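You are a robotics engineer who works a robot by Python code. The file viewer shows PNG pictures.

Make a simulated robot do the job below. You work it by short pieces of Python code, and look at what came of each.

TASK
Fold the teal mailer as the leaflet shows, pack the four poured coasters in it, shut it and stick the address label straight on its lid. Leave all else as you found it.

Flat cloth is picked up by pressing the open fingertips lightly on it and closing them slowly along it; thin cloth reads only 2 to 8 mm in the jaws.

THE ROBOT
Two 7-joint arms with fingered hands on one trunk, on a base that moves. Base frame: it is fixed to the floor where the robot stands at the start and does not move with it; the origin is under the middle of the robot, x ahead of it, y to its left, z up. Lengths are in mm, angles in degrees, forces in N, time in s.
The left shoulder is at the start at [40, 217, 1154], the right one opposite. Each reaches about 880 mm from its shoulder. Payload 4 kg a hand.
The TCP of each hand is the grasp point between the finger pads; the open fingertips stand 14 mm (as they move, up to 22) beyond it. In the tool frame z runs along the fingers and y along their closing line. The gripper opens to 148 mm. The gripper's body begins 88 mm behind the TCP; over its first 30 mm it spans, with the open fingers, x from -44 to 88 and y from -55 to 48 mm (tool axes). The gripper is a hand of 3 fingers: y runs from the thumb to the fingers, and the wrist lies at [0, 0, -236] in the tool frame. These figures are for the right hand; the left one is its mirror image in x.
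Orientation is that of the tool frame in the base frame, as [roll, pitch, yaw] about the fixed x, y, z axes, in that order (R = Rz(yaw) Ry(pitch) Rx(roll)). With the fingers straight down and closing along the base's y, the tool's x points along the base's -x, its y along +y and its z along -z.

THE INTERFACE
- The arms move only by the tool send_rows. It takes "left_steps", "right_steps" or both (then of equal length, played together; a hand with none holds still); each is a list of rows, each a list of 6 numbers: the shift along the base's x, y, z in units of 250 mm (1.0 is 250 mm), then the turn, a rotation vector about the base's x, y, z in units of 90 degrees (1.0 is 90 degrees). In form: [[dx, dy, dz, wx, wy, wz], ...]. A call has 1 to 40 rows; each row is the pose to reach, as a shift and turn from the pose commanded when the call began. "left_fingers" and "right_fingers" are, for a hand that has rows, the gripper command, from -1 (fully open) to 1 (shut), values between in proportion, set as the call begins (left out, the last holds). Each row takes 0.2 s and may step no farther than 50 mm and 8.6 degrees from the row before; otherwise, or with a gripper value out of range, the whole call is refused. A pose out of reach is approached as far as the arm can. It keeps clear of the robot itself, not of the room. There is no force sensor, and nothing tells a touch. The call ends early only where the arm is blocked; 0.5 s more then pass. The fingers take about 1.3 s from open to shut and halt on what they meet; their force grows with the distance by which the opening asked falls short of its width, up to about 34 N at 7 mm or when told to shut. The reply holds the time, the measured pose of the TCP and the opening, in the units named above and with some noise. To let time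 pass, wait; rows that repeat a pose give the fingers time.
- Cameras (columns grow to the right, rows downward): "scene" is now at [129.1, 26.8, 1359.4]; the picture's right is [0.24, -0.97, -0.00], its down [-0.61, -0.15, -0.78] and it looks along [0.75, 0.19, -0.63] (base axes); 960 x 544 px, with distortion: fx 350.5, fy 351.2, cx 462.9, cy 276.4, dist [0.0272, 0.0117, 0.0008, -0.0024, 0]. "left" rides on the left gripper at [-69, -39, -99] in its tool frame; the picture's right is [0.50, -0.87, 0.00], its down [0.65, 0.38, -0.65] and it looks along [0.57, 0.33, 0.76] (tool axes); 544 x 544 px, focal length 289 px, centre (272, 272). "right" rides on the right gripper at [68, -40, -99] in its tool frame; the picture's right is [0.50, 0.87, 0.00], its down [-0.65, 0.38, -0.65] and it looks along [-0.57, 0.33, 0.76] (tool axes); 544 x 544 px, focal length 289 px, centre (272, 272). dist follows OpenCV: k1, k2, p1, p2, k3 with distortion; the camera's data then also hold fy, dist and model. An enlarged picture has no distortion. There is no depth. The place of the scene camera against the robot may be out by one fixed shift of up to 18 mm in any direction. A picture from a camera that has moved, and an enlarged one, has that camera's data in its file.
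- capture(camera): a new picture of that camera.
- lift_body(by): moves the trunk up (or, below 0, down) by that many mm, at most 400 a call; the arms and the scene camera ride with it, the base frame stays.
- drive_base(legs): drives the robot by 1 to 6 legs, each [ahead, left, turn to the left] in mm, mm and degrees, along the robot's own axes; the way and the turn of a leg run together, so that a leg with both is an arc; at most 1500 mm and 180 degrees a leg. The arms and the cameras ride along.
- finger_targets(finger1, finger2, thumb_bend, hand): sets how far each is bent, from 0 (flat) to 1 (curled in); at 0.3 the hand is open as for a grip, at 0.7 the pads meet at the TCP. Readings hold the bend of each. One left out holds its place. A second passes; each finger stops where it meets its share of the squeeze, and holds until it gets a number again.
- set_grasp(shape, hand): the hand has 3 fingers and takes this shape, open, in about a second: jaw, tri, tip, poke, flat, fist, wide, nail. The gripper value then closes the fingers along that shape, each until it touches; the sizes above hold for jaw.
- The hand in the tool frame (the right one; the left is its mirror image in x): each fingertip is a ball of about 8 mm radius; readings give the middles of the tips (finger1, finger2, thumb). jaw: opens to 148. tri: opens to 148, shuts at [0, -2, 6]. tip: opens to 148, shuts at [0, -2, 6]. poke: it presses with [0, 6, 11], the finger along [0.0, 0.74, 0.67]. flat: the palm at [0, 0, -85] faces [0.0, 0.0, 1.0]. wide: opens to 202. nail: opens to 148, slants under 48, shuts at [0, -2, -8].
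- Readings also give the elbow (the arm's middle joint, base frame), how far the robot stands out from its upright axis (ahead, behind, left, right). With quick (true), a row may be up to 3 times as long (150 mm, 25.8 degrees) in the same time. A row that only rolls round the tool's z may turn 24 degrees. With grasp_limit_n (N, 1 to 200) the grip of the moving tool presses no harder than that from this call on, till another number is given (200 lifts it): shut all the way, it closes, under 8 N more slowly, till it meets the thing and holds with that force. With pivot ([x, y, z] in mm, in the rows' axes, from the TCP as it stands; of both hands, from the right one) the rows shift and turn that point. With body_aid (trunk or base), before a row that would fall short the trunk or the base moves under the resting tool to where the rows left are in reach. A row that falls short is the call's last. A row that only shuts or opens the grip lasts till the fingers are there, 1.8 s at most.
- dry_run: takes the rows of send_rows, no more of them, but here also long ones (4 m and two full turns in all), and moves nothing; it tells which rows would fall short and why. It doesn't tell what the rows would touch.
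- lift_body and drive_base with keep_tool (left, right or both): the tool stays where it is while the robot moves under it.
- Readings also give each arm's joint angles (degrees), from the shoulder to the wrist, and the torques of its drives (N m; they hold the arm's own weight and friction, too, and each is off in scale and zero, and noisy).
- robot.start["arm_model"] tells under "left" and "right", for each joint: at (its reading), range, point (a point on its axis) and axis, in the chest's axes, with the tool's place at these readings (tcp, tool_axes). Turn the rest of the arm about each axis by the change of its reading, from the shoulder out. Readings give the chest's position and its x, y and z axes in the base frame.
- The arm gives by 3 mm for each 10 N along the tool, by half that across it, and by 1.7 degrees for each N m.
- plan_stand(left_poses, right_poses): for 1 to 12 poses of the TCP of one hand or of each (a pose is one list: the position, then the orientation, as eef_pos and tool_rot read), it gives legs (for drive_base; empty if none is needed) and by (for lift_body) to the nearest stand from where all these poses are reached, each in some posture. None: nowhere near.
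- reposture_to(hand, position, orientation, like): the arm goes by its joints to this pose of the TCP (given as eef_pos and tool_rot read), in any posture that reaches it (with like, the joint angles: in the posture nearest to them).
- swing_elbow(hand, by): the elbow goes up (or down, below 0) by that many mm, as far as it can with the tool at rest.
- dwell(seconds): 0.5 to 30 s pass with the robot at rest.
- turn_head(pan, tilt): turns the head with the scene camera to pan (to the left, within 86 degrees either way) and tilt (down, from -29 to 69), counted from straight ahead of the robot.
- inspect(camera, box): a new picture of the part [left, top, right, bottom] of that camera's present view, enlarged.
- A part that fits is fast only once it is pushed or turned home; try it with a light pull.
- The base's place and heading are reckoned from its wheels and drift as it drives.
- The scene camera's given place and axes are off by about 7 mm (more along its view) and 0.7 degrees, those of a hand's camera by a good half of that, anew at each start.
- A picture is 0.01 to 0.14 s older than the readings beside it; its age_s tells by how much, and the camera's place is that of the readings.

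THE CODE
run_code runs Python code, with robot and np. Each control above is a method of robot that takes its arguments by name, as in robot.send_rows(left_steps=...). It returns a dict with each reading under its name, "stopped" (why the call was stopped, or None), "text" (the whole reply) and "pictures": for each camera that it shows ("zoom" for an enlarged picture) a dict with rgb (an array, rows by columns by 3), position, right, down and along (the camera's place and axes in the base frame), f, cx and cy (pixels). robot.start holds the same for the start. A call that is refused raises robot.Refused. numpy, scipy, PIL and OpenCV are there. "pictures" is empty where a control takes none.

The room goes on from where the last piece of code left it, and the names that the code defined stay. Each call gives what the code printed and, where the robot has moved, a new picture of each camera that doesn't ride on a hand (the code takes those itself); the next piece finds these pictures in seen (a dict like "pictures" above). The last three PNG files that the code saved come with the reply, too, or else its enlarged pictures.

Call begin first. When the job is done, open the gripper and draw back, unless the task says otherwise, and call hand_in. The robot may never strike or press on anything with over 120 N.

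Request:
begin()

```text
The code runs in /workdir/runs/start0.
time_s: 0.0
left_eef_pos: [553.2, 332.1, 1141.0]
left_tool_rot: [-180.0, 0.1, 180.0]
left_finger_gap: 148.1
left_shape: jaw
left_bend: [0.3, 0.3, 0.3]
left_fingertips: [[-71.0, 40.3, 5.3], [71.1, 40.8, 5.7], [-0.5, -81.9, 5.3]]
left_joint angles: [122.8, 40.2, -107.8, 69.0, -114.6, 128.5, -108.7]
left_joint torques: [25.05, -4.35, 4.53, -1.21, -0.08, 0.01, 0.04]
left_elbow: [295.3, 432.9, 1307.0]
right_eef_pos: [361.9, -124.0, 1095.0]
right_tool_rot: [179.9, -0.1, 179.9]
right_finger_gap: 147.9
right_shape: jaw
right_bend: [0.3, 0.3, 0.3]
right_fingertips: [[71.7, 41.0, 5.9], [-70.9, 41.7, 6.2], [0.7, -82.0, 5.7]]
right_joint angles: [105.4, 33.0, -71.9, 121.5, -113.2, 132.4, 135.4]
right_joint torques: [14.52, -1.17, 5.11, -2.62, 0.19, -0.18, -0.13]
right_elbow: [348.9, -389.6, 1249.7]
trunk travel left (down, up): [-325.0, 181.0]
robot x, y, heading: [1.6, -0.2, 0.0]
stands out: [647.0, 276.0, 505.0, 461.0]
chest position: [5.5, -0.1, 1153.5]
chest axes: [[1.0, 0.0, -0.0045], [0.0, 1.0, -0.0006], [0.0045, 0.0006, 1.0]]
head pan, tilt: [14.2, 38.8]
at 0 s; pictures: scene
```

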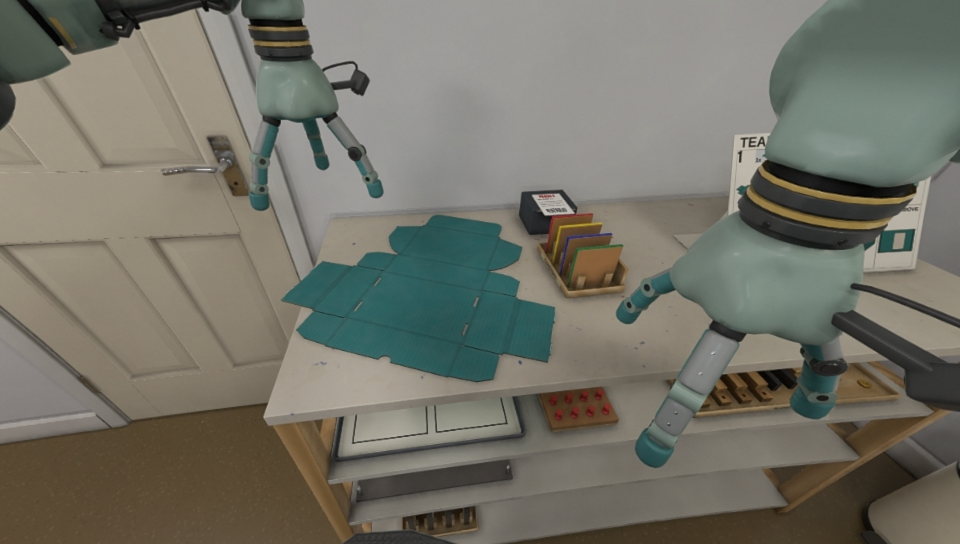

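```python
print(robot.start.keys())
print(robot.start['arm_model'])
print({k:(v if k!='rgb' else v.shape) for k,v in robot.start['pictures']['scene'].items()})
rows=[[0,-0.16*i,0.03*i,0,0,0] for i in range(1,9)]
print(robot.dry_run(right_steps=rows)['text'])
```

```text
dict_keys(['stopped', 'text', 'time_s', 'left_eef_pos', 'left_tool_rot', 'left_finger_gap', 'left_shape', 'left_bend', 'left_fingertips', 'left_joint angles', 'left_joint torques', 'left_elbow', 'right_eef_pos', 'right_tool_rot', 'right_finger_gap', 'right_shape', 'right_bend', 'right_fingertips', 'right_joint angles', 'right_joint torques', 'right_elbow', 'trunk travel left (down, up)', 'robot x, y, heading', 'stands out', 'chest position', 'chest axes', 'head pan, tilt', 'pictures', 'arm_model'])
{'left': {'at': [122.83, 40.19, -107.76, 69.01, -114.55, 128.53, -108.74], 'range': [[-66.0, 170.0], [-23.0, 147.0], [-147.0, 147.0], [2.0, 144.0], [-164.0, 164.0], [-164.0, 164.0], [-172.0, 172.0]], 'point': [[34.8, 145.7, 1.1], [34.8, 215.9, 1.1], [104.9, 286.6, 46.9], [289.0, 429.6, 156.0], [376.5, 415.7, 186.7], [540.0, 331.0, 229.0], [540.5, 331.1, 174.0]], 'axis': [[0.0, -1.0, -0.0006], [-0.546, -0.0005, 0.8378], [-0.64, -0.6451, -0.4175], [0.355, 0.2336, -0.9052], [-0.8655, 0.4482, -0.2238], [-0.2822, 0.8197, 0.4984], [-0.0082, -0.0006, 1.0]], 'slides': [False, False, False, False, False, False, False], 'tcp': [542.0, 331.2, -6.7], 'tool_axes': [[-1.0, 0.0001, -0.0082], [0.0001, 1.0, 0.0006], [0.0082, 0.0006, -1.0]]}, 'right': {'at': [105.38, 32.99, -71.95, 121.51, -113.18, 132.38, 135.43], 'range': [[-66.0, 170.0], [-23.0, 147.0], [-147.0, 147.0], [2.0, 144.0], [-164.0, 164.0], [-164.0, 164.0], [-172.0, 172.0]], 'point': [[34.8, -147.1, 0.9], [34.8, -217.3, 0.9], [123.3, -276.9, 25.6], [342.2, -392.2,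 96.5], [363.4, -307.9, 131.9], [350.5, -125.8, 180.2], [350.9, -125.7, 125.2]], 'axis': [[0.0, -1.0, -0.0006], [0.2697, 0.0006, -0.963], [0.8077, -0.5446, 0.2259], [-0.4188, -0.2604, 0.8699], [-0.0684, 0.9643, 0.2558], [-0.6122, 0.609, -0.5043], [0.0078, 0.0011, -1.0]], 'slides': [False, False, False, False, False, False, False], 'tcp': [352.3, -125.5, -55.4], 'tool_axes': [[-1.0, 0.0013, -0.0078], [0.0013, 1.0, 0.0011], [0.0078, 0.0011, -1.0]]}}
{'position': array([ 129.1,   26.8, 1359.4]), 'right': array([ 2.450e-01, -9.695e-01, -5.000e-04]), 'down': array([-0.6113, -0.1541, -0.7763]), 'along': array([ 0.7525,  0.1905, -0.6304]), 'f': 350.5, 'cx': 462.9, 'cy': 276.4, 'fy': 351.2, 'dist': array([ 0.0272,  0.0117,  0.0008, -0.0024,  0.    ]), 'model': 'radial', 'age_s': 0.054, 'rgb': (544, 960, 3)}
every row is in reach
right fingertips at the last pose, as now bent (base frame): [[290.0, -404.0, 1149.0], [432.0, -404.0, 1149.0], [361.0, -527.0, 1149.0]]
at 0 s; pictures: scene
```

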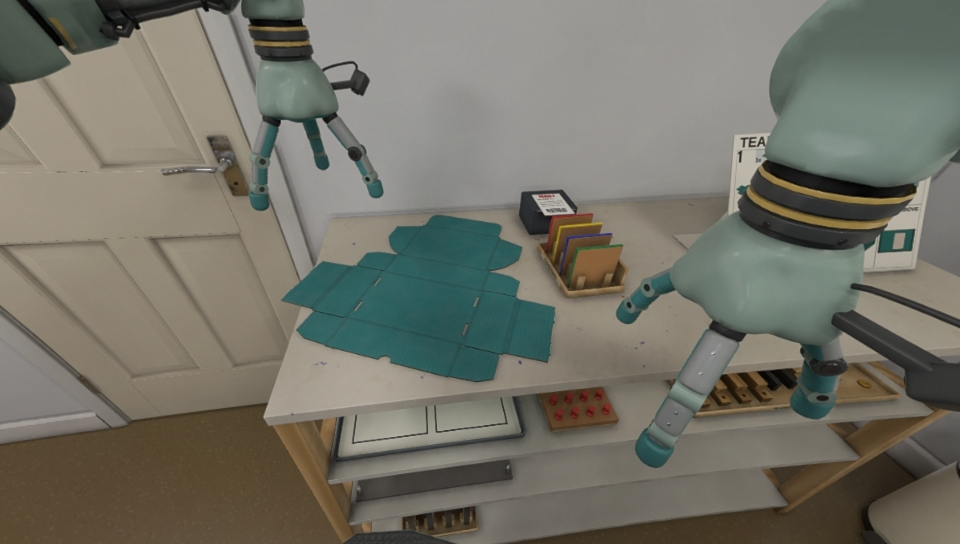

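```python
rows=[[-0.05*i,-0.17*i,0.01*i,0,0,0] for i in range(1,10)]
print(robot.dry_run(right_steps=rows)['text'])
r=robot.send_rows(right_steps=rows)
print(r['text'])
r=robot.turn_head(pan=-10,tilt=35)
print(r['text'])
```

```text
right hand would fall short: row 8, 9 (row 8: joint 1, 6 at its end (1 is at the shoulder); short by 23.0 mm and 0.0 degrees; another posture of the arm reaches the last pose; with body_aid the robot looks for a place from which the rows are in reach)
right fingertips at the last pose, as now bent (base frame): [[177.0, -466.0, 1112.0], [319.0, -466.0, 1112.0], [248.0, -589.0, 1112.0]]
time_s: 2.7
left_eef_pos: [552.3, 331.1, 1140.9]
left_tool_rot: [-180.0, 0.0, 180.0]
left_finger_gap: 148.1
left_shape: jaw
left_bend: [0.3, 0.3, 0.3]
left_fingertips: [[-71.0, 40.3, 5.3], [71.1, 40.8, 5.7], [-0.5, -81.9, 5.3]]
left_joint angles: [122.7, 40.0, -107.8, 68.7, -114.5, 128.5, -108.9]
left_joint torques: [25.11, -4.23, 4.67, -0.9, -0.1, 0.01, 0.07]
left_elbow: [297.1, 429.9, 1305.6]
right_eef_pos: [270.7, -442.0, 1113.1]
right_tool_rot: [179.8, -0.1, 179.9]
right_finger_gap: 147.9
right_shape: jaw
right_bend: [0.3, 0.3, 0.3]
right_fingertips: [[71.7, 41.0, 5.9], [-70.9, 41.7, 6.2], [0.7, -82.0, 5.7]]
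right_joint angles: [168.2, 84.7, -129.9, 121.5, -139.0, 165.8, 55.4]
right_joint torques: [5.41, -15.3, 5.54, -1.87, 0.09, -0.24, -0.04]
right_elbow: [69.7, -578.7, 1206.5]
right hand out of reach, approached as far as the arm can: row 8 (row 8: joint 1, 6 at its end (1 is at the shoulder); short by 24.0 mm and 0.0 degrees)
right joints allow a turn about the tool's z of: [110.0, -230.0]
trunk travel left (down, up): [-325.0, 181.0]
robot x, y, heading: [1.6, -0.2, 0.0]
stands out: [647.0, 276.0, 502.0, 648.0]
chest position: [4.9, -1.4, 1154.7]
chest axes: [[1.0, 0.0, -0.0036], [0.0, 1.0, 0.0006], [0.0036, -0.0006, 1.0]]
head pan, tilt: [14.2, 38.8]
time_s: 4.0
left_eef_pos: [552.1, 331.0, 1141.0]
left_tool_rot: [-180.0, 0.0, 180.0]
left_finger_gap: 148.1
left_shape: jaw
left_bend: [0.3, 0.3, 0.3]
left_fingertips: [[-71.0, 40.3, 5.3], [71.1, 40.8, 5.7], [-0.5, -81.9, 5.3]]
left_joint angles: [122.7, 40.0, -107.8, 68.7, -114.5, 128.5, -108.9]
left_joint torques: [25.1, -4.16, 4.48, -1.29, -0.1, -0.02, 0.01]
left_elbow: [296.9, 429.2, 1310.2]
right_eef_pos: [270.6, -441.9, 1113.2]
right_tool_rot: [179.9, -0.1, 179.9]
right_finger_gap: 147.9
right_shape: jaw
right_bend: [0.3, 0.3, 0.3]
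right_fingertips: [[71.7, 41.0, 5.9], [-70.9, 41.7, 6.2], [0.7, -82.0, 5.7]]
right_joint angles: [168.1, 84.7, -129.8, 121.6, -139.0, 165.8, 55.5]
right_joint torques: [5.19, -14.92, 4.78, -2.42, 0.02, -0.24, -0.12]
right_elbow: [69.7, -578.7, 1206.5]
trunk travel left (down, up): [-325.0, 181.0]
robot x, y, heading: [1.6, -0.2, 0.0]
stands out: [647.0, 276.0, 502.0, 649.0]
chest position: [4.8, -1.5, 1154.7]
chest axes: [[1.0, 0.0, -0.0035], [0.0, 1.0, 0.0007], [0.0035, -0.0007, 1.0]]
head pan, tilt: [-10.1, 35.0]
at 4 s; pictures: scene
```

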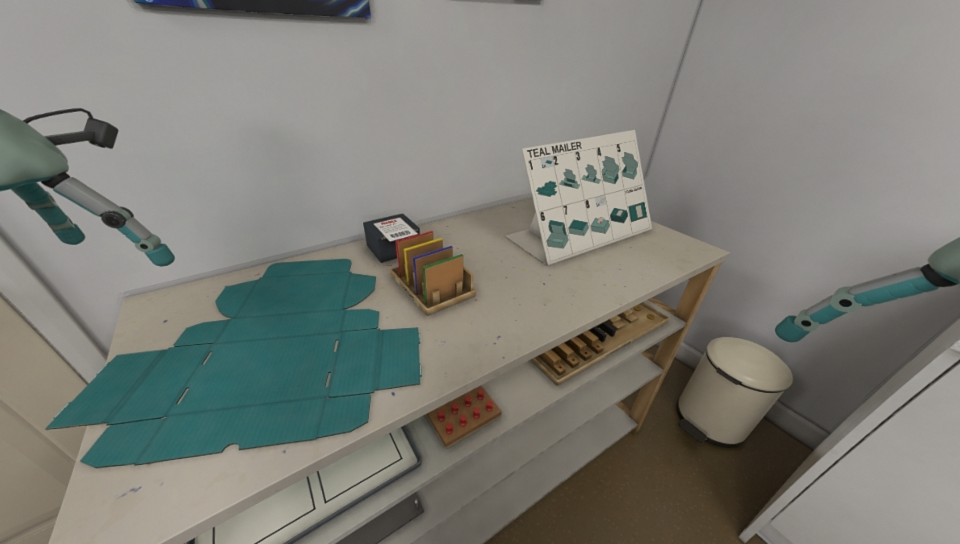

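```python
from PIL import Image
import cv2
def save(p,name,scale=1):
    a=p['rgb'] if isinstance(p,dict) else p
    im=Image.fromarray(a)
    if scale!=1: im=im.resize((int(im.width*scale),int(im.height*scale)),Image.LANCZOS)
    im.save(name)
def zoom(cam,box,name=None,scale=1):
    r=robot.inspect(camera=cam,box=box)
    p=r['pictures']['zoom']
    if name: save(p,name,scale)
    return p
p=zoom('scene',[510,120,670,275],'a.png'); print({k:(v if k!='rgb' else v.shape) for k,v in p.items()})
p=zoom('scene',[350,200,490,325],'b.png')
p=zoom('scene',[40,240,440,480],'c.png')
```

```text
{'position': array([ 132.6,  -20.1, 1366.8]), 'right': array([-1.750e-01, -9.846e-01, -1.000e-04]), 'down': array([-0.5673,  0.1009, -0.8173]), 'along': array([ 0.8047, -0.143 , -0.5762]), 'f': 1238.6, 'cx': 33.2, 'cy': 549.0, 'age_s': 0.053, 'rgb': (544, 960, 3)}
at 4 s; pictures: a.png, b.png, c.png
```

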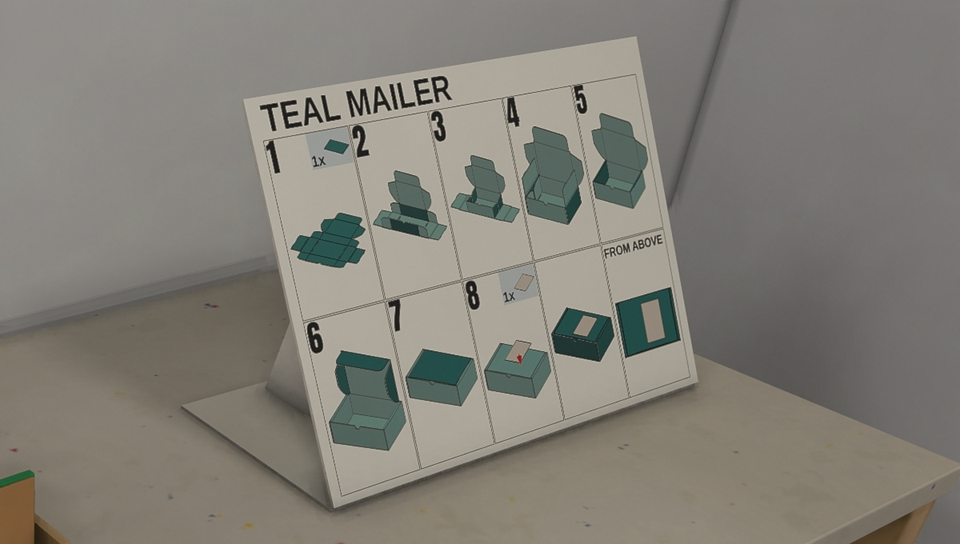

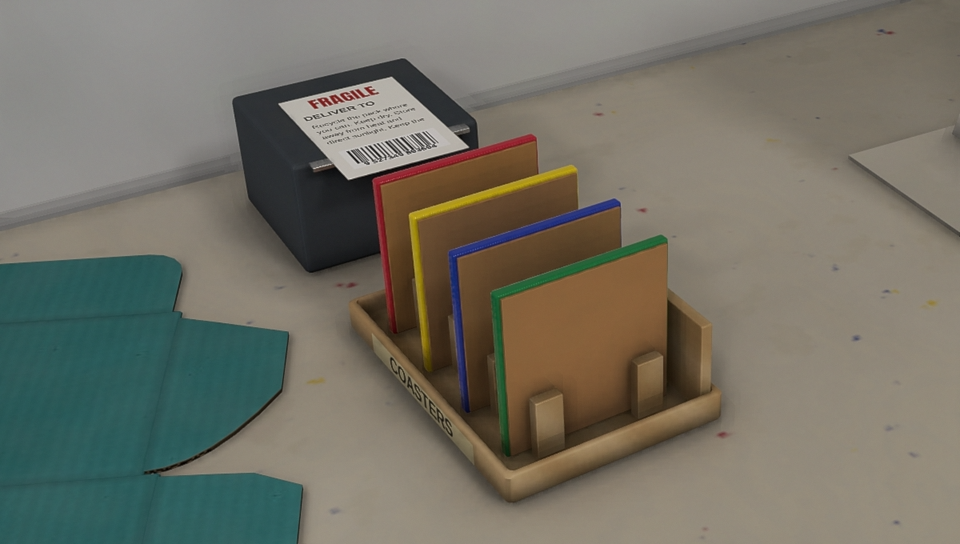

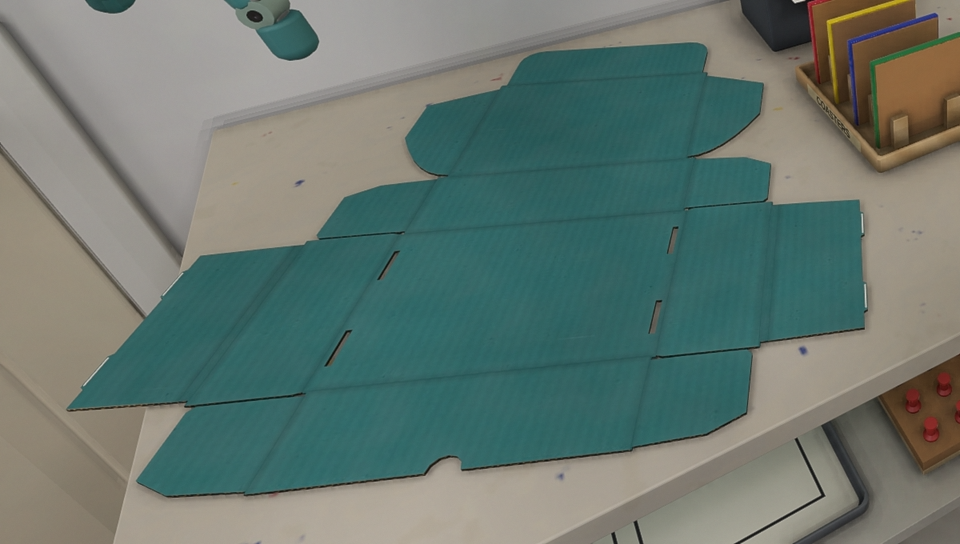

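```python
p=zoom('scene',[525,150,605,205],'a.png',1.5)
p=zoom('scene',[580,135,655,195],'b.png',1.5)
p=zoom('scene',[535,190,655,258],'c.png',1.5)
```

```text
at 4 s; pictures: a.png, b.png, c.png
```

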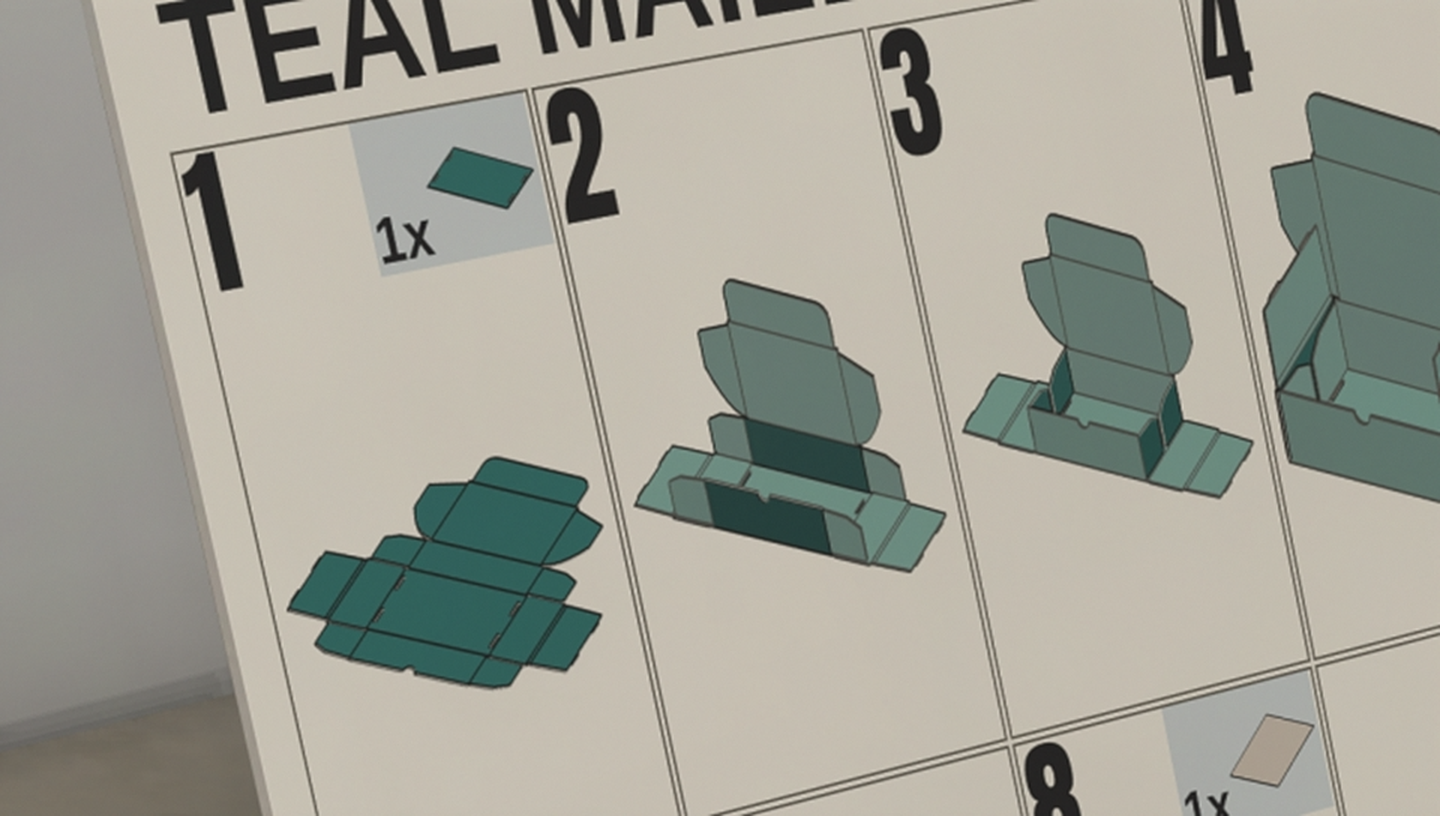

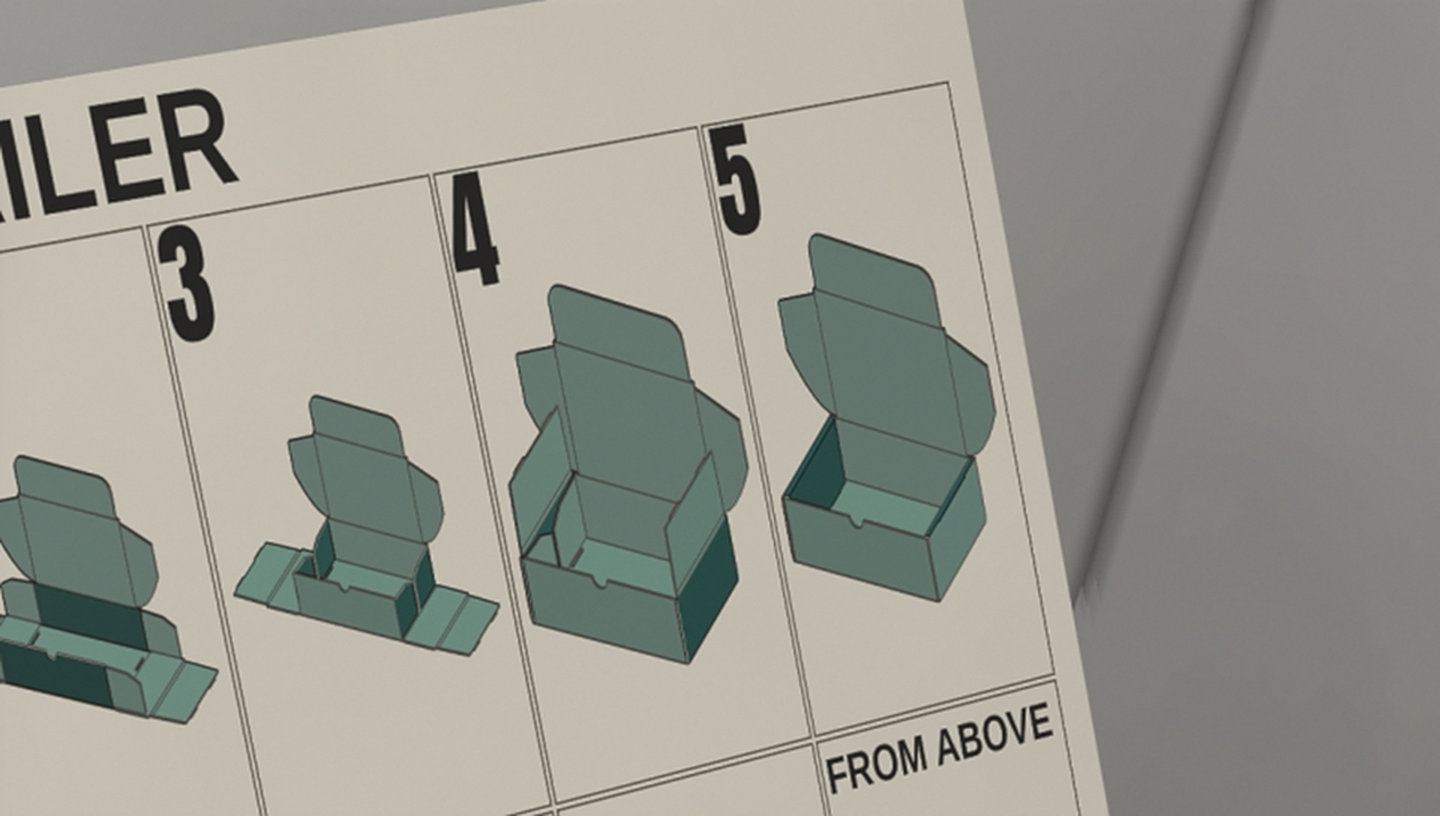

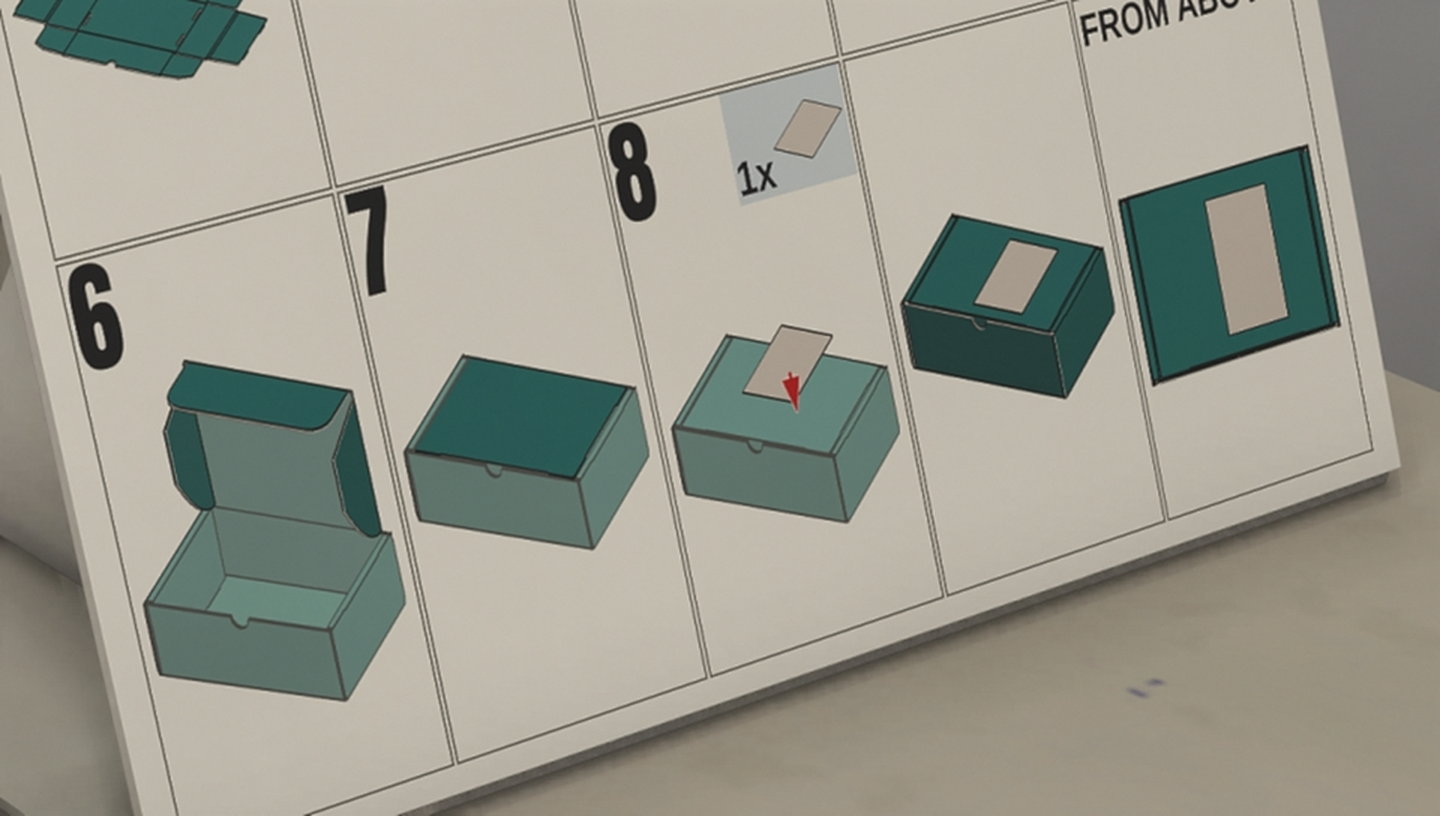

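```python
from scipy.spatial.transform import Rotation as Rot
np.set_printoptions(precision=1,suppress=True,linewidth=160)
def ray(p,uv):
    u,v=uv
    fy=p.get('fy',p['f'])
    x=(u-p['cx'])/p['f']; y=(v-p['cy'])/fy
    if p.get('dist') is not None and np.any(p['dist']):
        K=np.array([[p['f'],0,p['cx']],[0,fy,p['cy']],[0,0,1.]])
        x,y=cv2.undistortPoints(np.array([[[u,v]]],float),K,np.array(p['dist'],float))[0,0]
    d=x*np.array(p['right'])+y*np.array(p['down'])+np.array(p['along'])
    return np.array(p['position'],float),d/np.linalg.norm(d)
def onz(p,uv,z):
    o,d=ray(p,uv); return o+d*(z-o[2])/d[2]
def proj(p,X):
    X=np.atleast_2d(np.array(X,float))-p['position']
    z=X@p['along']; x=X@p['right']/z; y=X@p['down']/z
    if p.get('dist') is not None and np.any(p['dist']):
        k1,k2,p1,p2,k3=p['dist']; r2=x*x+y*y
        s=1+k1*r2+k2*r2**2+k3*r2**3
        x,y=x*s+2*p1*x*y+p2*(r2+2*x*x),y*s+p1*(r2+2*y*y)+2*p2*x*y
    return np.stack([p['f']*x+p['cx'],p.get('fy',p['f'])*y+p['cy']],1)
def tri(obs):
    A=np.zeros((3,3));b=np.zeros(3);rs=[]
    for p,uv in obs:
        o,d=ray(p,uv);M=np.eye(3)-np.outer(d,d);A+=M;b+=M@o;rs.append((o,M))
    X=np.linalg.solve(A,b)
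    return X,[round(float(np.linalg.norm(M@(X-o))),1) for o,M in rs]
def cap(cam,name=None,scale=1):
    r=robot.capture(camera=cam); p=r['pictures'][cam]
    if name: save(p,name,scale)
    return p
r=robot.turn_head(pan=18,tilt=45)
S0=cap('scene','a.png',1.5)
L0=cap('left','b.png',2)
print({k:(v if k!='rgb' else v.shape) for k,v in L0.items()})
```

```text
{'position': array([ 620.5,  292.5, 1240.2]), 'right': array([-0.5, -0.9, -0. ]), 'down': array([-0.7,  0.4,  0.7]), 'along': array([-0.6,  0.3, -0.8]), 'f': 288.8, 'cx': 272.0, 'cy': 272.0, 'age_s': 0.035, 'rgb': (544, 544, 3)}
at 5 s; pictures: scene, a.png, b.png
```

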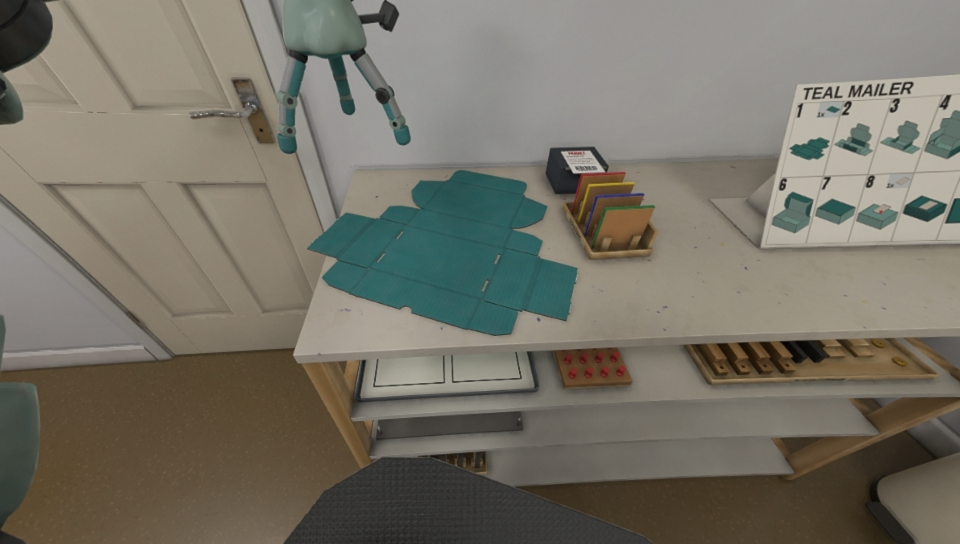

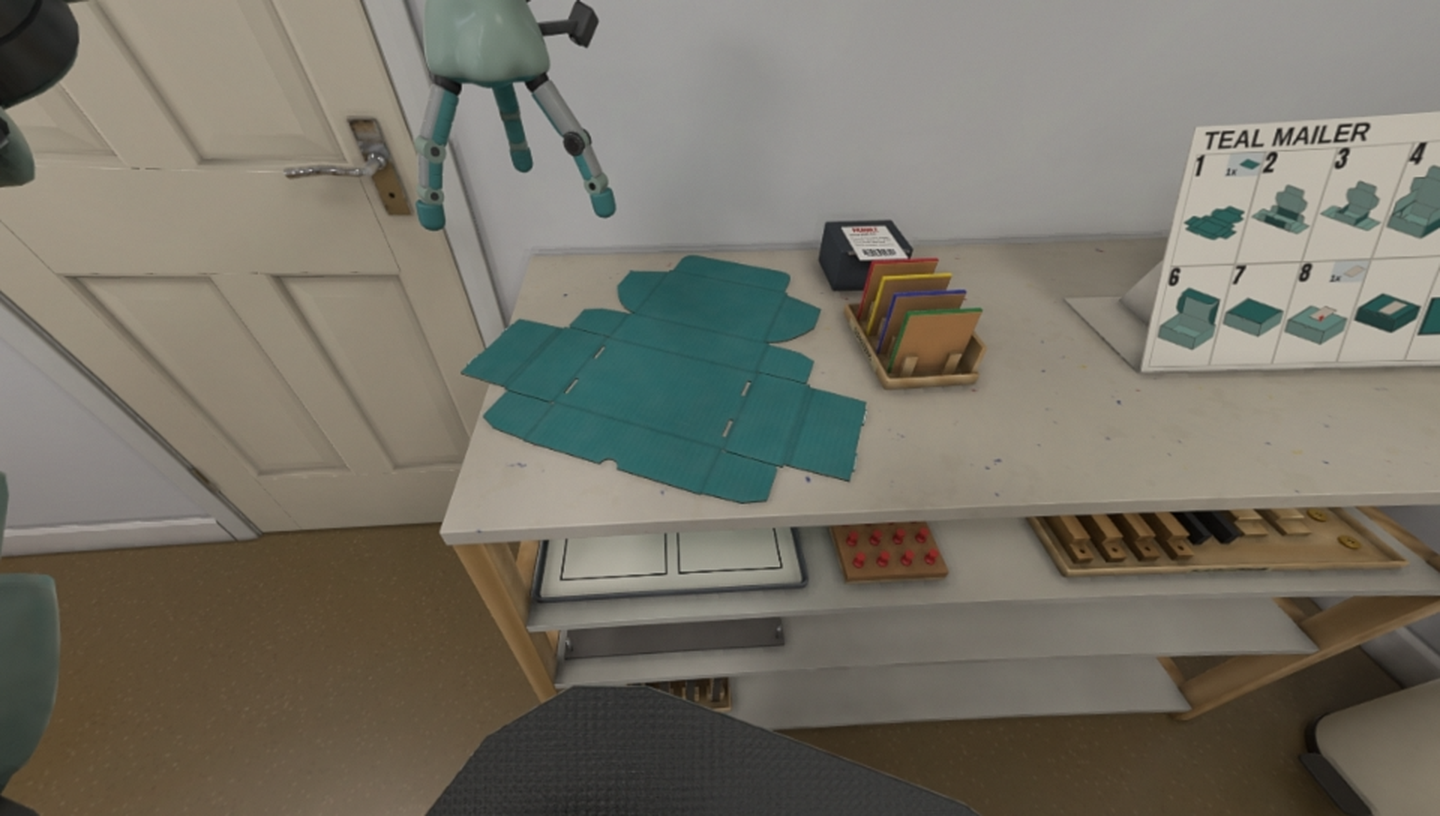

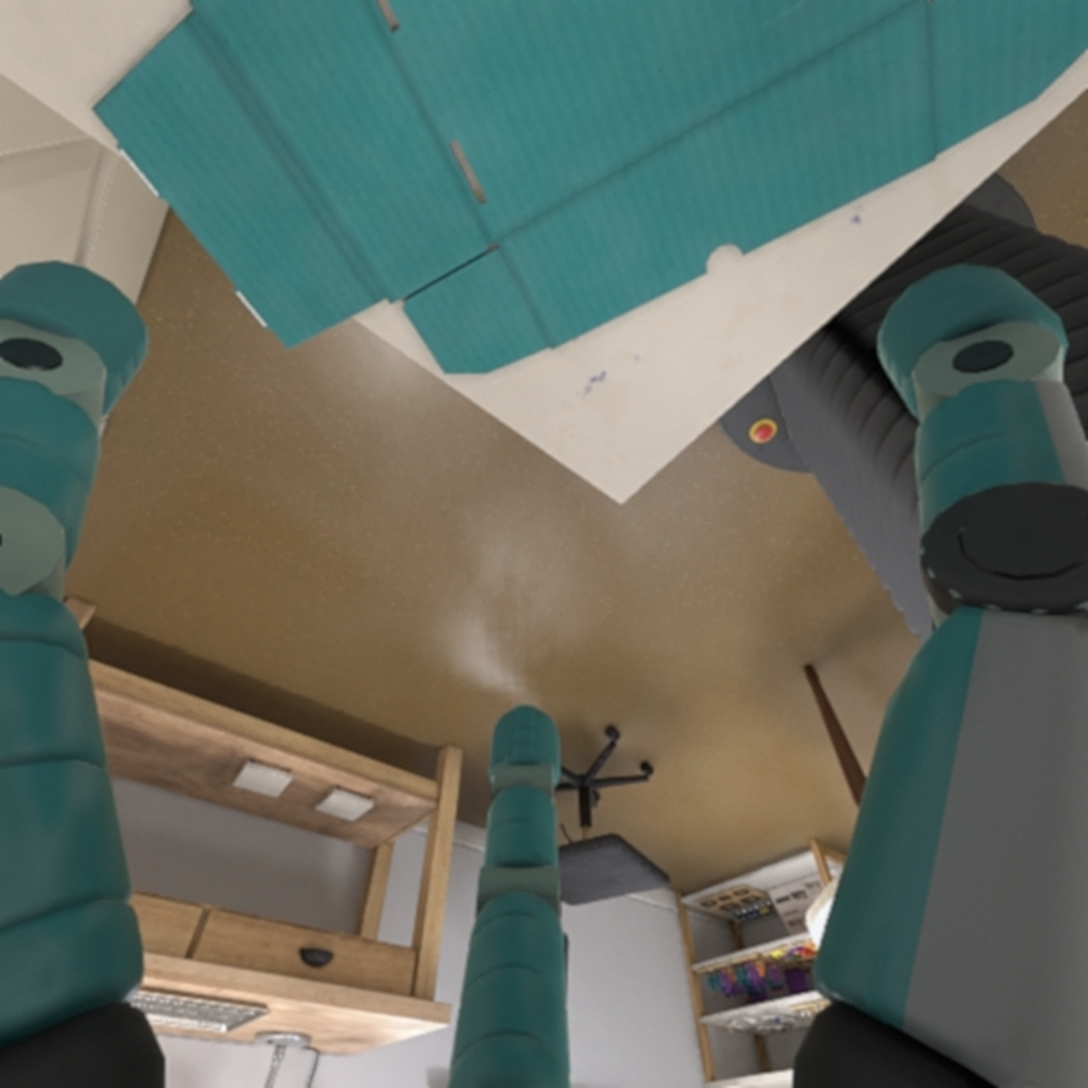

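```python
pairs=[((441,531),(622,503)),((461,375),(290,348)),((519,320),(93,108)),((556,402),(496,246)),((523,440),(555,347)),((699,492),(936,158))]
for a,b in pairs:
    print(tri([(S0,np.array(a)/1.5),(L0,np.array(b)/2)]))
Z0=zoom('scene',[300,160,590,340],'a.png',1.5)
```

```text
(array([335.7, 384.4, 854.6]), [3.4, 3.4])
(array([569.1, 530.4, 844.7]), [2.6, 2.6])
(array([721.4, 527.3, 839.8]), [4.0, 4.0])
(array([553.3, 367.1, 854.2]), [2.3, 2.3])
(array([478.8, 369.3, 854.6]), [5.1, 5.1])
(array([468.8, 134.1, 859.5]), [5.1, 5.1])
at 5 s; pictures: a.png
```

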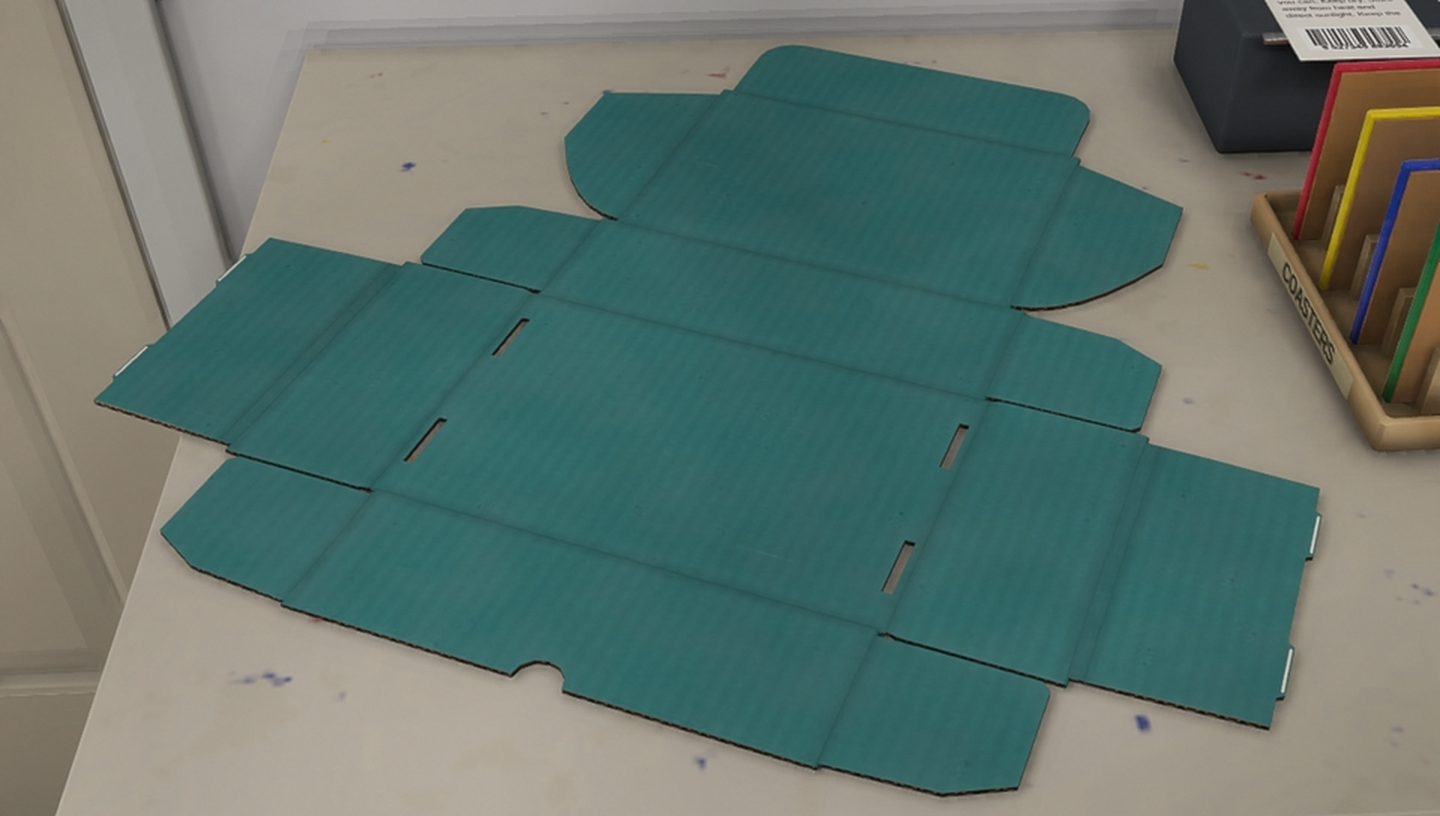

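```python
pts={'baseFL':(371,490),'baseFR':(886,634),'baseBR':(990,399),'baseBL':(538,292),'frontTL':(282,604),'frontTR':(818,768),'earFL':(161,530),'earFR':(1020,787),'earFR2':(1049,686),
'sideR_f':(1067,685),'sideR_b':(1148,437),'inR_f':(1270,727),'inR_b':(1319,488),'sideL_f':(227,450),'inL_f':(95,401),'inL_b':(269,238),'backTL':(601,220),'backTR':(1025,311),'lidFL':(724,90),'lidFR':(1080,158),'dustR':(1182,208),'dustR2':(1163,265),'dustL':(605,93),'tuckL':(790,45),'tuckR':(1070,95),'tableBL':(305,52),'earBR':(1161,366)}
for k,v in pts.items(): print(k,onz(Z0,np.array(v)/1.5,852))
def topview(p,x0,x1,y0,y1,z,s=2.0,grid=50):
    # picture: up=+x, left=+y
    H=int((x1-x0)*s);W=int((y1-y0)*s)
    xs=x1-(np.arange(H)+.5)/s; ys=y1-(np.arange(W)+.5)/s
    X,Y=np.meshgrid(xs,ys,indexing='ij')
    uv=proj(p,np.stack([X.ravel(),Y.ravel(),np.full(X.size,z)],1)).astype(np.float32)
    im=cv2.remap(p['rgb'],uv[:,0].reshape(H,W),uv[:,1].reshape(H,W),cv2.INTER_CUBIC)
    if grid:
        for x in range(int(np.ceil(x0/grid))*grid,int(x1),grid):
            yy=int((x1-x)*s); cv2.line(im,(0,yy),(12,yy),(255,255,0),1); cv2.putText(im,str(x),(14,yy+4),0,.4,(255,255,0),1)
        for y in range(int(np.ceil(y0/grid))*grid,int(y1),grid):
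            xx=int((y1-y)*s); cv2.line(im,(xx,0),(xx,12),(255,255,0),1); cv2.putText(im,str(y),(xx-12,24),0,.4,(255,255,0),1)
    return im
Zb=zoom('scene',[270,120,720,380])
save(topview(Zb,250,1100,-300,600,852,1.4),'a.png')
```

```text
baseFL [553.1 374.6 852. ]
baseFR [542.  130.6 852. ]
baseBR [700.3 124.  852. ]
baseBL [711.3 364.9 852. ]
frontTL [479.9 376.3 852. ]
frontTR [468.8 136.8 852. ]
earFL [502.  449.9 852. ]
earFR [484.   61.6 852. ]
earFR2 [535.7  61.2 852. ]
sideR_f [538.4  54.4 852. ]
sideR_b [696.5  47.8 852. ]
inR_f [542.  -25.1 852. ]
inR_b [685.9 -31.  852. ]
sideL_f [556.4 451.  852. ]
inL_f [567.2 530.2 852. ]
inL_b [710.7 522.6 852. ]
backTL [781.2 359.5 852. ]
backTR [772.8 122.8 852. ]
lidFL [930.9 342.7 852. ]
lidFR [922.4 123.6 852. ]
dustR [889.8  60.7 852. ]
dustR2 [833.8  62.4 852. ]
dustL [905.5 409.8 852. ]
tuckL [995.3 322.  852. ]
tuckR [989.3 142.6 852. ]
tableBL [893.8 608.  852. ]
earBR [750.2  50.2 852. ]
at 5 s; pictures: a.png
```

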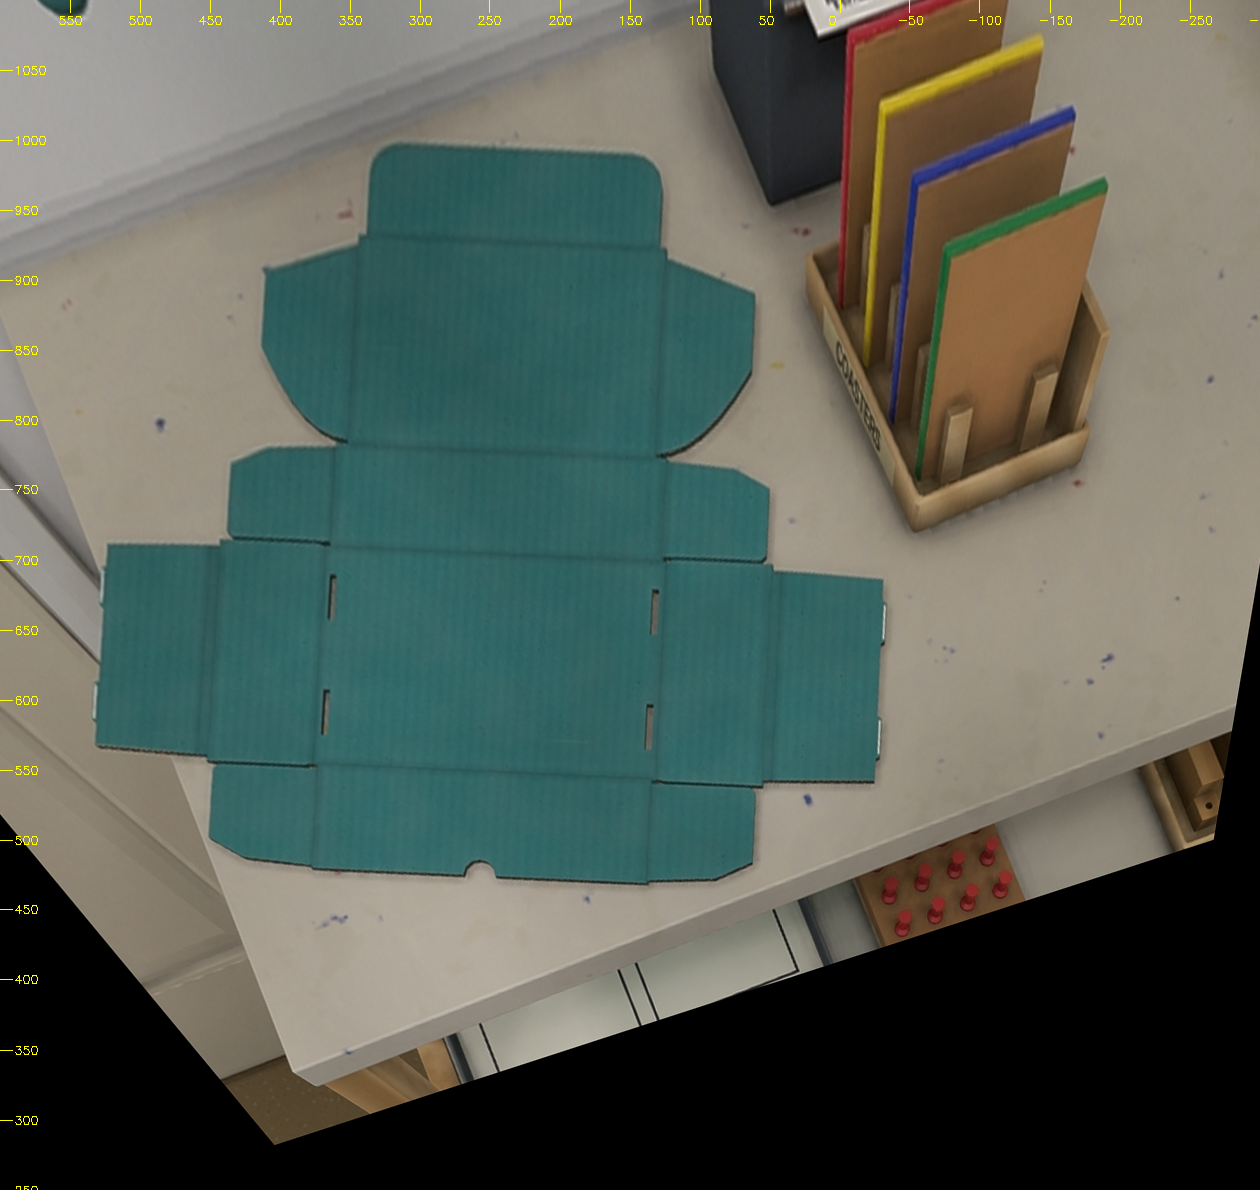

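```python
from scipy.spatial.transform import Slerp
ST={}
CMD={}
def upd(r):
    ST.update({k:v for k,v in r.items() if k not in('pictures','text')}); ST['text']=r['text']; return r
def meas(h):
    return np.array(ST[h+'_eef_pos'],float),Rot.from_euler('xyz',ST[h+'_tool_rot'],degrees=True)
def sync(h=None):
    for k in ([h] if h else ['left','right']): CMD[k]=meas(k)
def tips(h):
    p,R=meas(h); return p+R.apply(np.array(ST[h+'_fingertips']))
def brief():
    for h in('left','right'):
        p,R=meas(h); c,Rc=CMD[h]
        print(h[0].upper(),p,'err',p-c,'%.1fdeg'%np.degrees((R*Rc.inv()).magnitude()),'gap',ST[h+'_finger_gap'],'J',np.round(ST[h+'_joint angles']).astype(int))
def plan(L=None,Rr=None,v=25,w=6):
    # L,Rr: lists of (pos,Rot) way points, same length
    way={h:x for h,x in(('left',L),('right',Rr)) if x is not None}
    n=len(next(iter(way.values())))
    cur={h:CMD[h] for h in way}; out={h:[] for h in way}
    for i in range(n):
        k=1;tg={}
        for h in way:
            p,R=way[h][i]; p=cur[h][0] if p is None else np.array(p,float); R=cur[h][1] if R is None else R
            tg[h]=(p,R)
            k=max(k,int(np.ceil(np.linalg.norm(p-cur[h][0])/v-1e-6)),int(np.ceil(np.degrees((R*cur[h][1].inv()).magnitude())/w-1e-6)))
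        for h in way:
            p,R=tg[h]; p0,R0=cur[h]; rv=(R*R0.inv()).as_rotvec()
            for j in range(1,k+1): out[h].append((p0+(p-p0)*j/k,Rot.from_rotvec(rv*j/k)*R0))
            cur[h]=tg[h]
    return out
def torows(h,poses):
    p0,R0=CMD[h]
    return [list(map(float,np.r_[(p-p0)/250,(R*R0.inv()).as_rotvec()/(np.pi/2)])) for p,R in poses]
def dry(L=None,Rr=None):
    out=plan(L,Rr,v=1e4,w=60)
    r=robot.dry_run(**{h+'_steps':torows(h,out[h]) for h in out})
    t=[l for l in r['text'].split('\n') if 'fingertips' not in l]
    return ' | '.join(t)
def go(L=None,Rr=None,v=25,w=6,lf=None,rf=None,quiet=False,**kw):
    out=plan(L,Rr,v,w); n=len(next(iter(out.values()))); ok=True
    for s in range(0,n,40):
        a={h+'_steps':torows(h,out[h][s:s+40]) for h in out}
        if s==0:
            if lf is not None:a['left_fingers']=float(lf)
            if rf is not None:a['right_fingers']=float(rf)
        r=upd(robot.send_rows(**a,**kw))
        for h in out: CMD[h]=out[h][min(s+39,n-1)]
        odd=[l for l in r['text'].split('\n') if any(x in l for x in('reach','block','short','stopp','back','bump'))]
        if r['stopped'] or odd:
            print('!!',r['stopped'],odd); ok=False
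            brief()
            for h in out: sync(h)
            break
    if not quiet and ok: brief()
    return ok
def g1(h,way,f=None,**kw):
    return go(L=way,lf=f,**kw) if h=='left' else go(Rr=way,rf=f,**kw)
def Rzy(z,y):
    z=np.array(z,float);z/=np.linalg.norm(z);y=np.array(y,float);y-=z*(y@z);y/=np.linalg.norm(y)
    return Rot.from_matrix(np.stack([np.cross(y,z),y,z],1))
def repo(h,p,R,like=None):
    a=dict(hand=h,position=[float(x) for x in p],orientation=[float(x) for x in R.as_euler('xyz',degrees=True)])
    if like is not None:a['like']=[float(x) for x in like]
    r=upd(robot.reposture_to(**a))
    if r['stopped']: print('!!',r['stopped']); sync(h)
    else: CMD[h]=(np.array(p,float),R)
    brief()
upd(robot.dwell(seconds=0.5)); sync()
for sh in['tri','tip','poke','flat','fist','wide','nail','jaw']:
    r=upd(robot.set_grasp(shape=sh,hand='right')); print(sh,r['right_bend'],r['right_fingertips'],r['right_finger_gap'])
for b in np.arange(0,1.01,.1):
    r=upd(robot.finger_targets(hand='right',finger1=0.3,finger2=0.3,thumb_bend=float(b))); print(round(b,1),r['right_bend'],r['right_fingertips'],r['right_finger_gap'])
r=upd(robot.set_grasp(shape='jaw',hand='right'))
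```

```text
tri [0.3, 0.3, 0.3] [[71.7, 41.0, 5.9], [-70.9, 41.7, 6.2], [0.7, -82.0, 5.7]] 147.9
tip [0.3, 0.3, 0.3] [[71.7, 41.0, 5.9], [-70.9, 41.7, 6.2], [0.7, -82.0, 5.7]] 147.9
poke [0.78, 0.78, 0.93] [[15.2, 7.4, -30.7], [-15.1, 7.5, -31.1], [-0.3, 5.4, 5.3]] 0.2
flat [0.6, 0.61, 0.8] [[13.2, 13.5, 15.1], [-15.4, 8.5, 13.7], [0.0, 33.2, -9.8]] 142.0
fist [0.88, 1.0, 1.0] [[-18.0, -9.1, -21.3], [14.6, -19.1, -43.1], [0.2, 38.4, -42.1]] 0.0
wide [0.27, 0.23, 0.13] [[75.2, 41.5, 4.2], [-80.2, 43.2, 2.3], [0.3, -96.3, -2.9]] 168.9
nail [0.29, 0.29, 0.12] [[72.1, 41.7, 6.7], [-72.2, 42.0, 5.8], [-0.4, -82.6, 5.9]] 148.1
jaw [0.3, 0.29, 0.25] [[71.3, 40.0, 6.0], [-72.0, 40.9, 5.7], [-0.4, -82.6, 5.9]] 148.1
0.0 [0.3, 0.29, 0.0] [[71.3, 40.0, 6.0], [-72.0, 40.9, 5.7], [-0.3, -111.7, -13.1]] 155.2
0.1 [0.3, 0.29, 0.1] [[71.3, 40.0, 6.0], [-72.0, 40.9, 5.7], [0.0, -104.3, -6.4]] 147.3
0.2 [0.3, 0.29, 0.14] [[71.3, 40.0, 6.0], [-72.0, 40.9, 5.7], [-0.1, -94.1, -0.3]] 138.2
0.3 [0.3, 0.29, 0.3] [[71.3, 40.0, 6.0], [-72.0, 40.9, 5.7], [-0.7, -81.4, 6.5]] 127.6
0.4 [0.3, 0.29, 0.37] [[71.3, 40.0, 6.0], [-72.0, 40.9, 5.7], [-0.1, -60.2, 5.4]] 109.8
0.5 [0.3, 0.29, 0.43] [[71.3, 40.0, 6.0], [-72.0, 40.9, 5.7], [-0.6, -44.3, 5.4]] 96.3
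0.6 [0.3, 0.29, 0.6] [[71.3, 40.0, 6.0], [-72.0, 40.9, 5.7], [-0.3, -26.2, 6.0]] 83.0
0.7 [0.3, 0.29, 0.7] [[71.3, 40.0, 6.0], [-72.0, 40.9, 5.7], [-0.3, -8.3, 5.9]] 71.4
0.8 [0.3, 0.29, 0.81] [[71.3, 40.0, 6.0], [-72.0, 40.9, 5.7], [-0.1, 8.9, -5.8]] 64.0
0.9 [0.3, 0.29, 0.92] [[71.3, 40.0, 6.0], [-72.0, 40.9, 5.7], [-0.1, 20.7, -21.8]] 63.9
1.0 [0.3, 0.29, 1.0] [[71.3, 40.0, 6.0], [-72.0, 40.9, 5.7], [-0.7, 27.8, -41.5]] 71.2
at 27 s; pictures: scene
```

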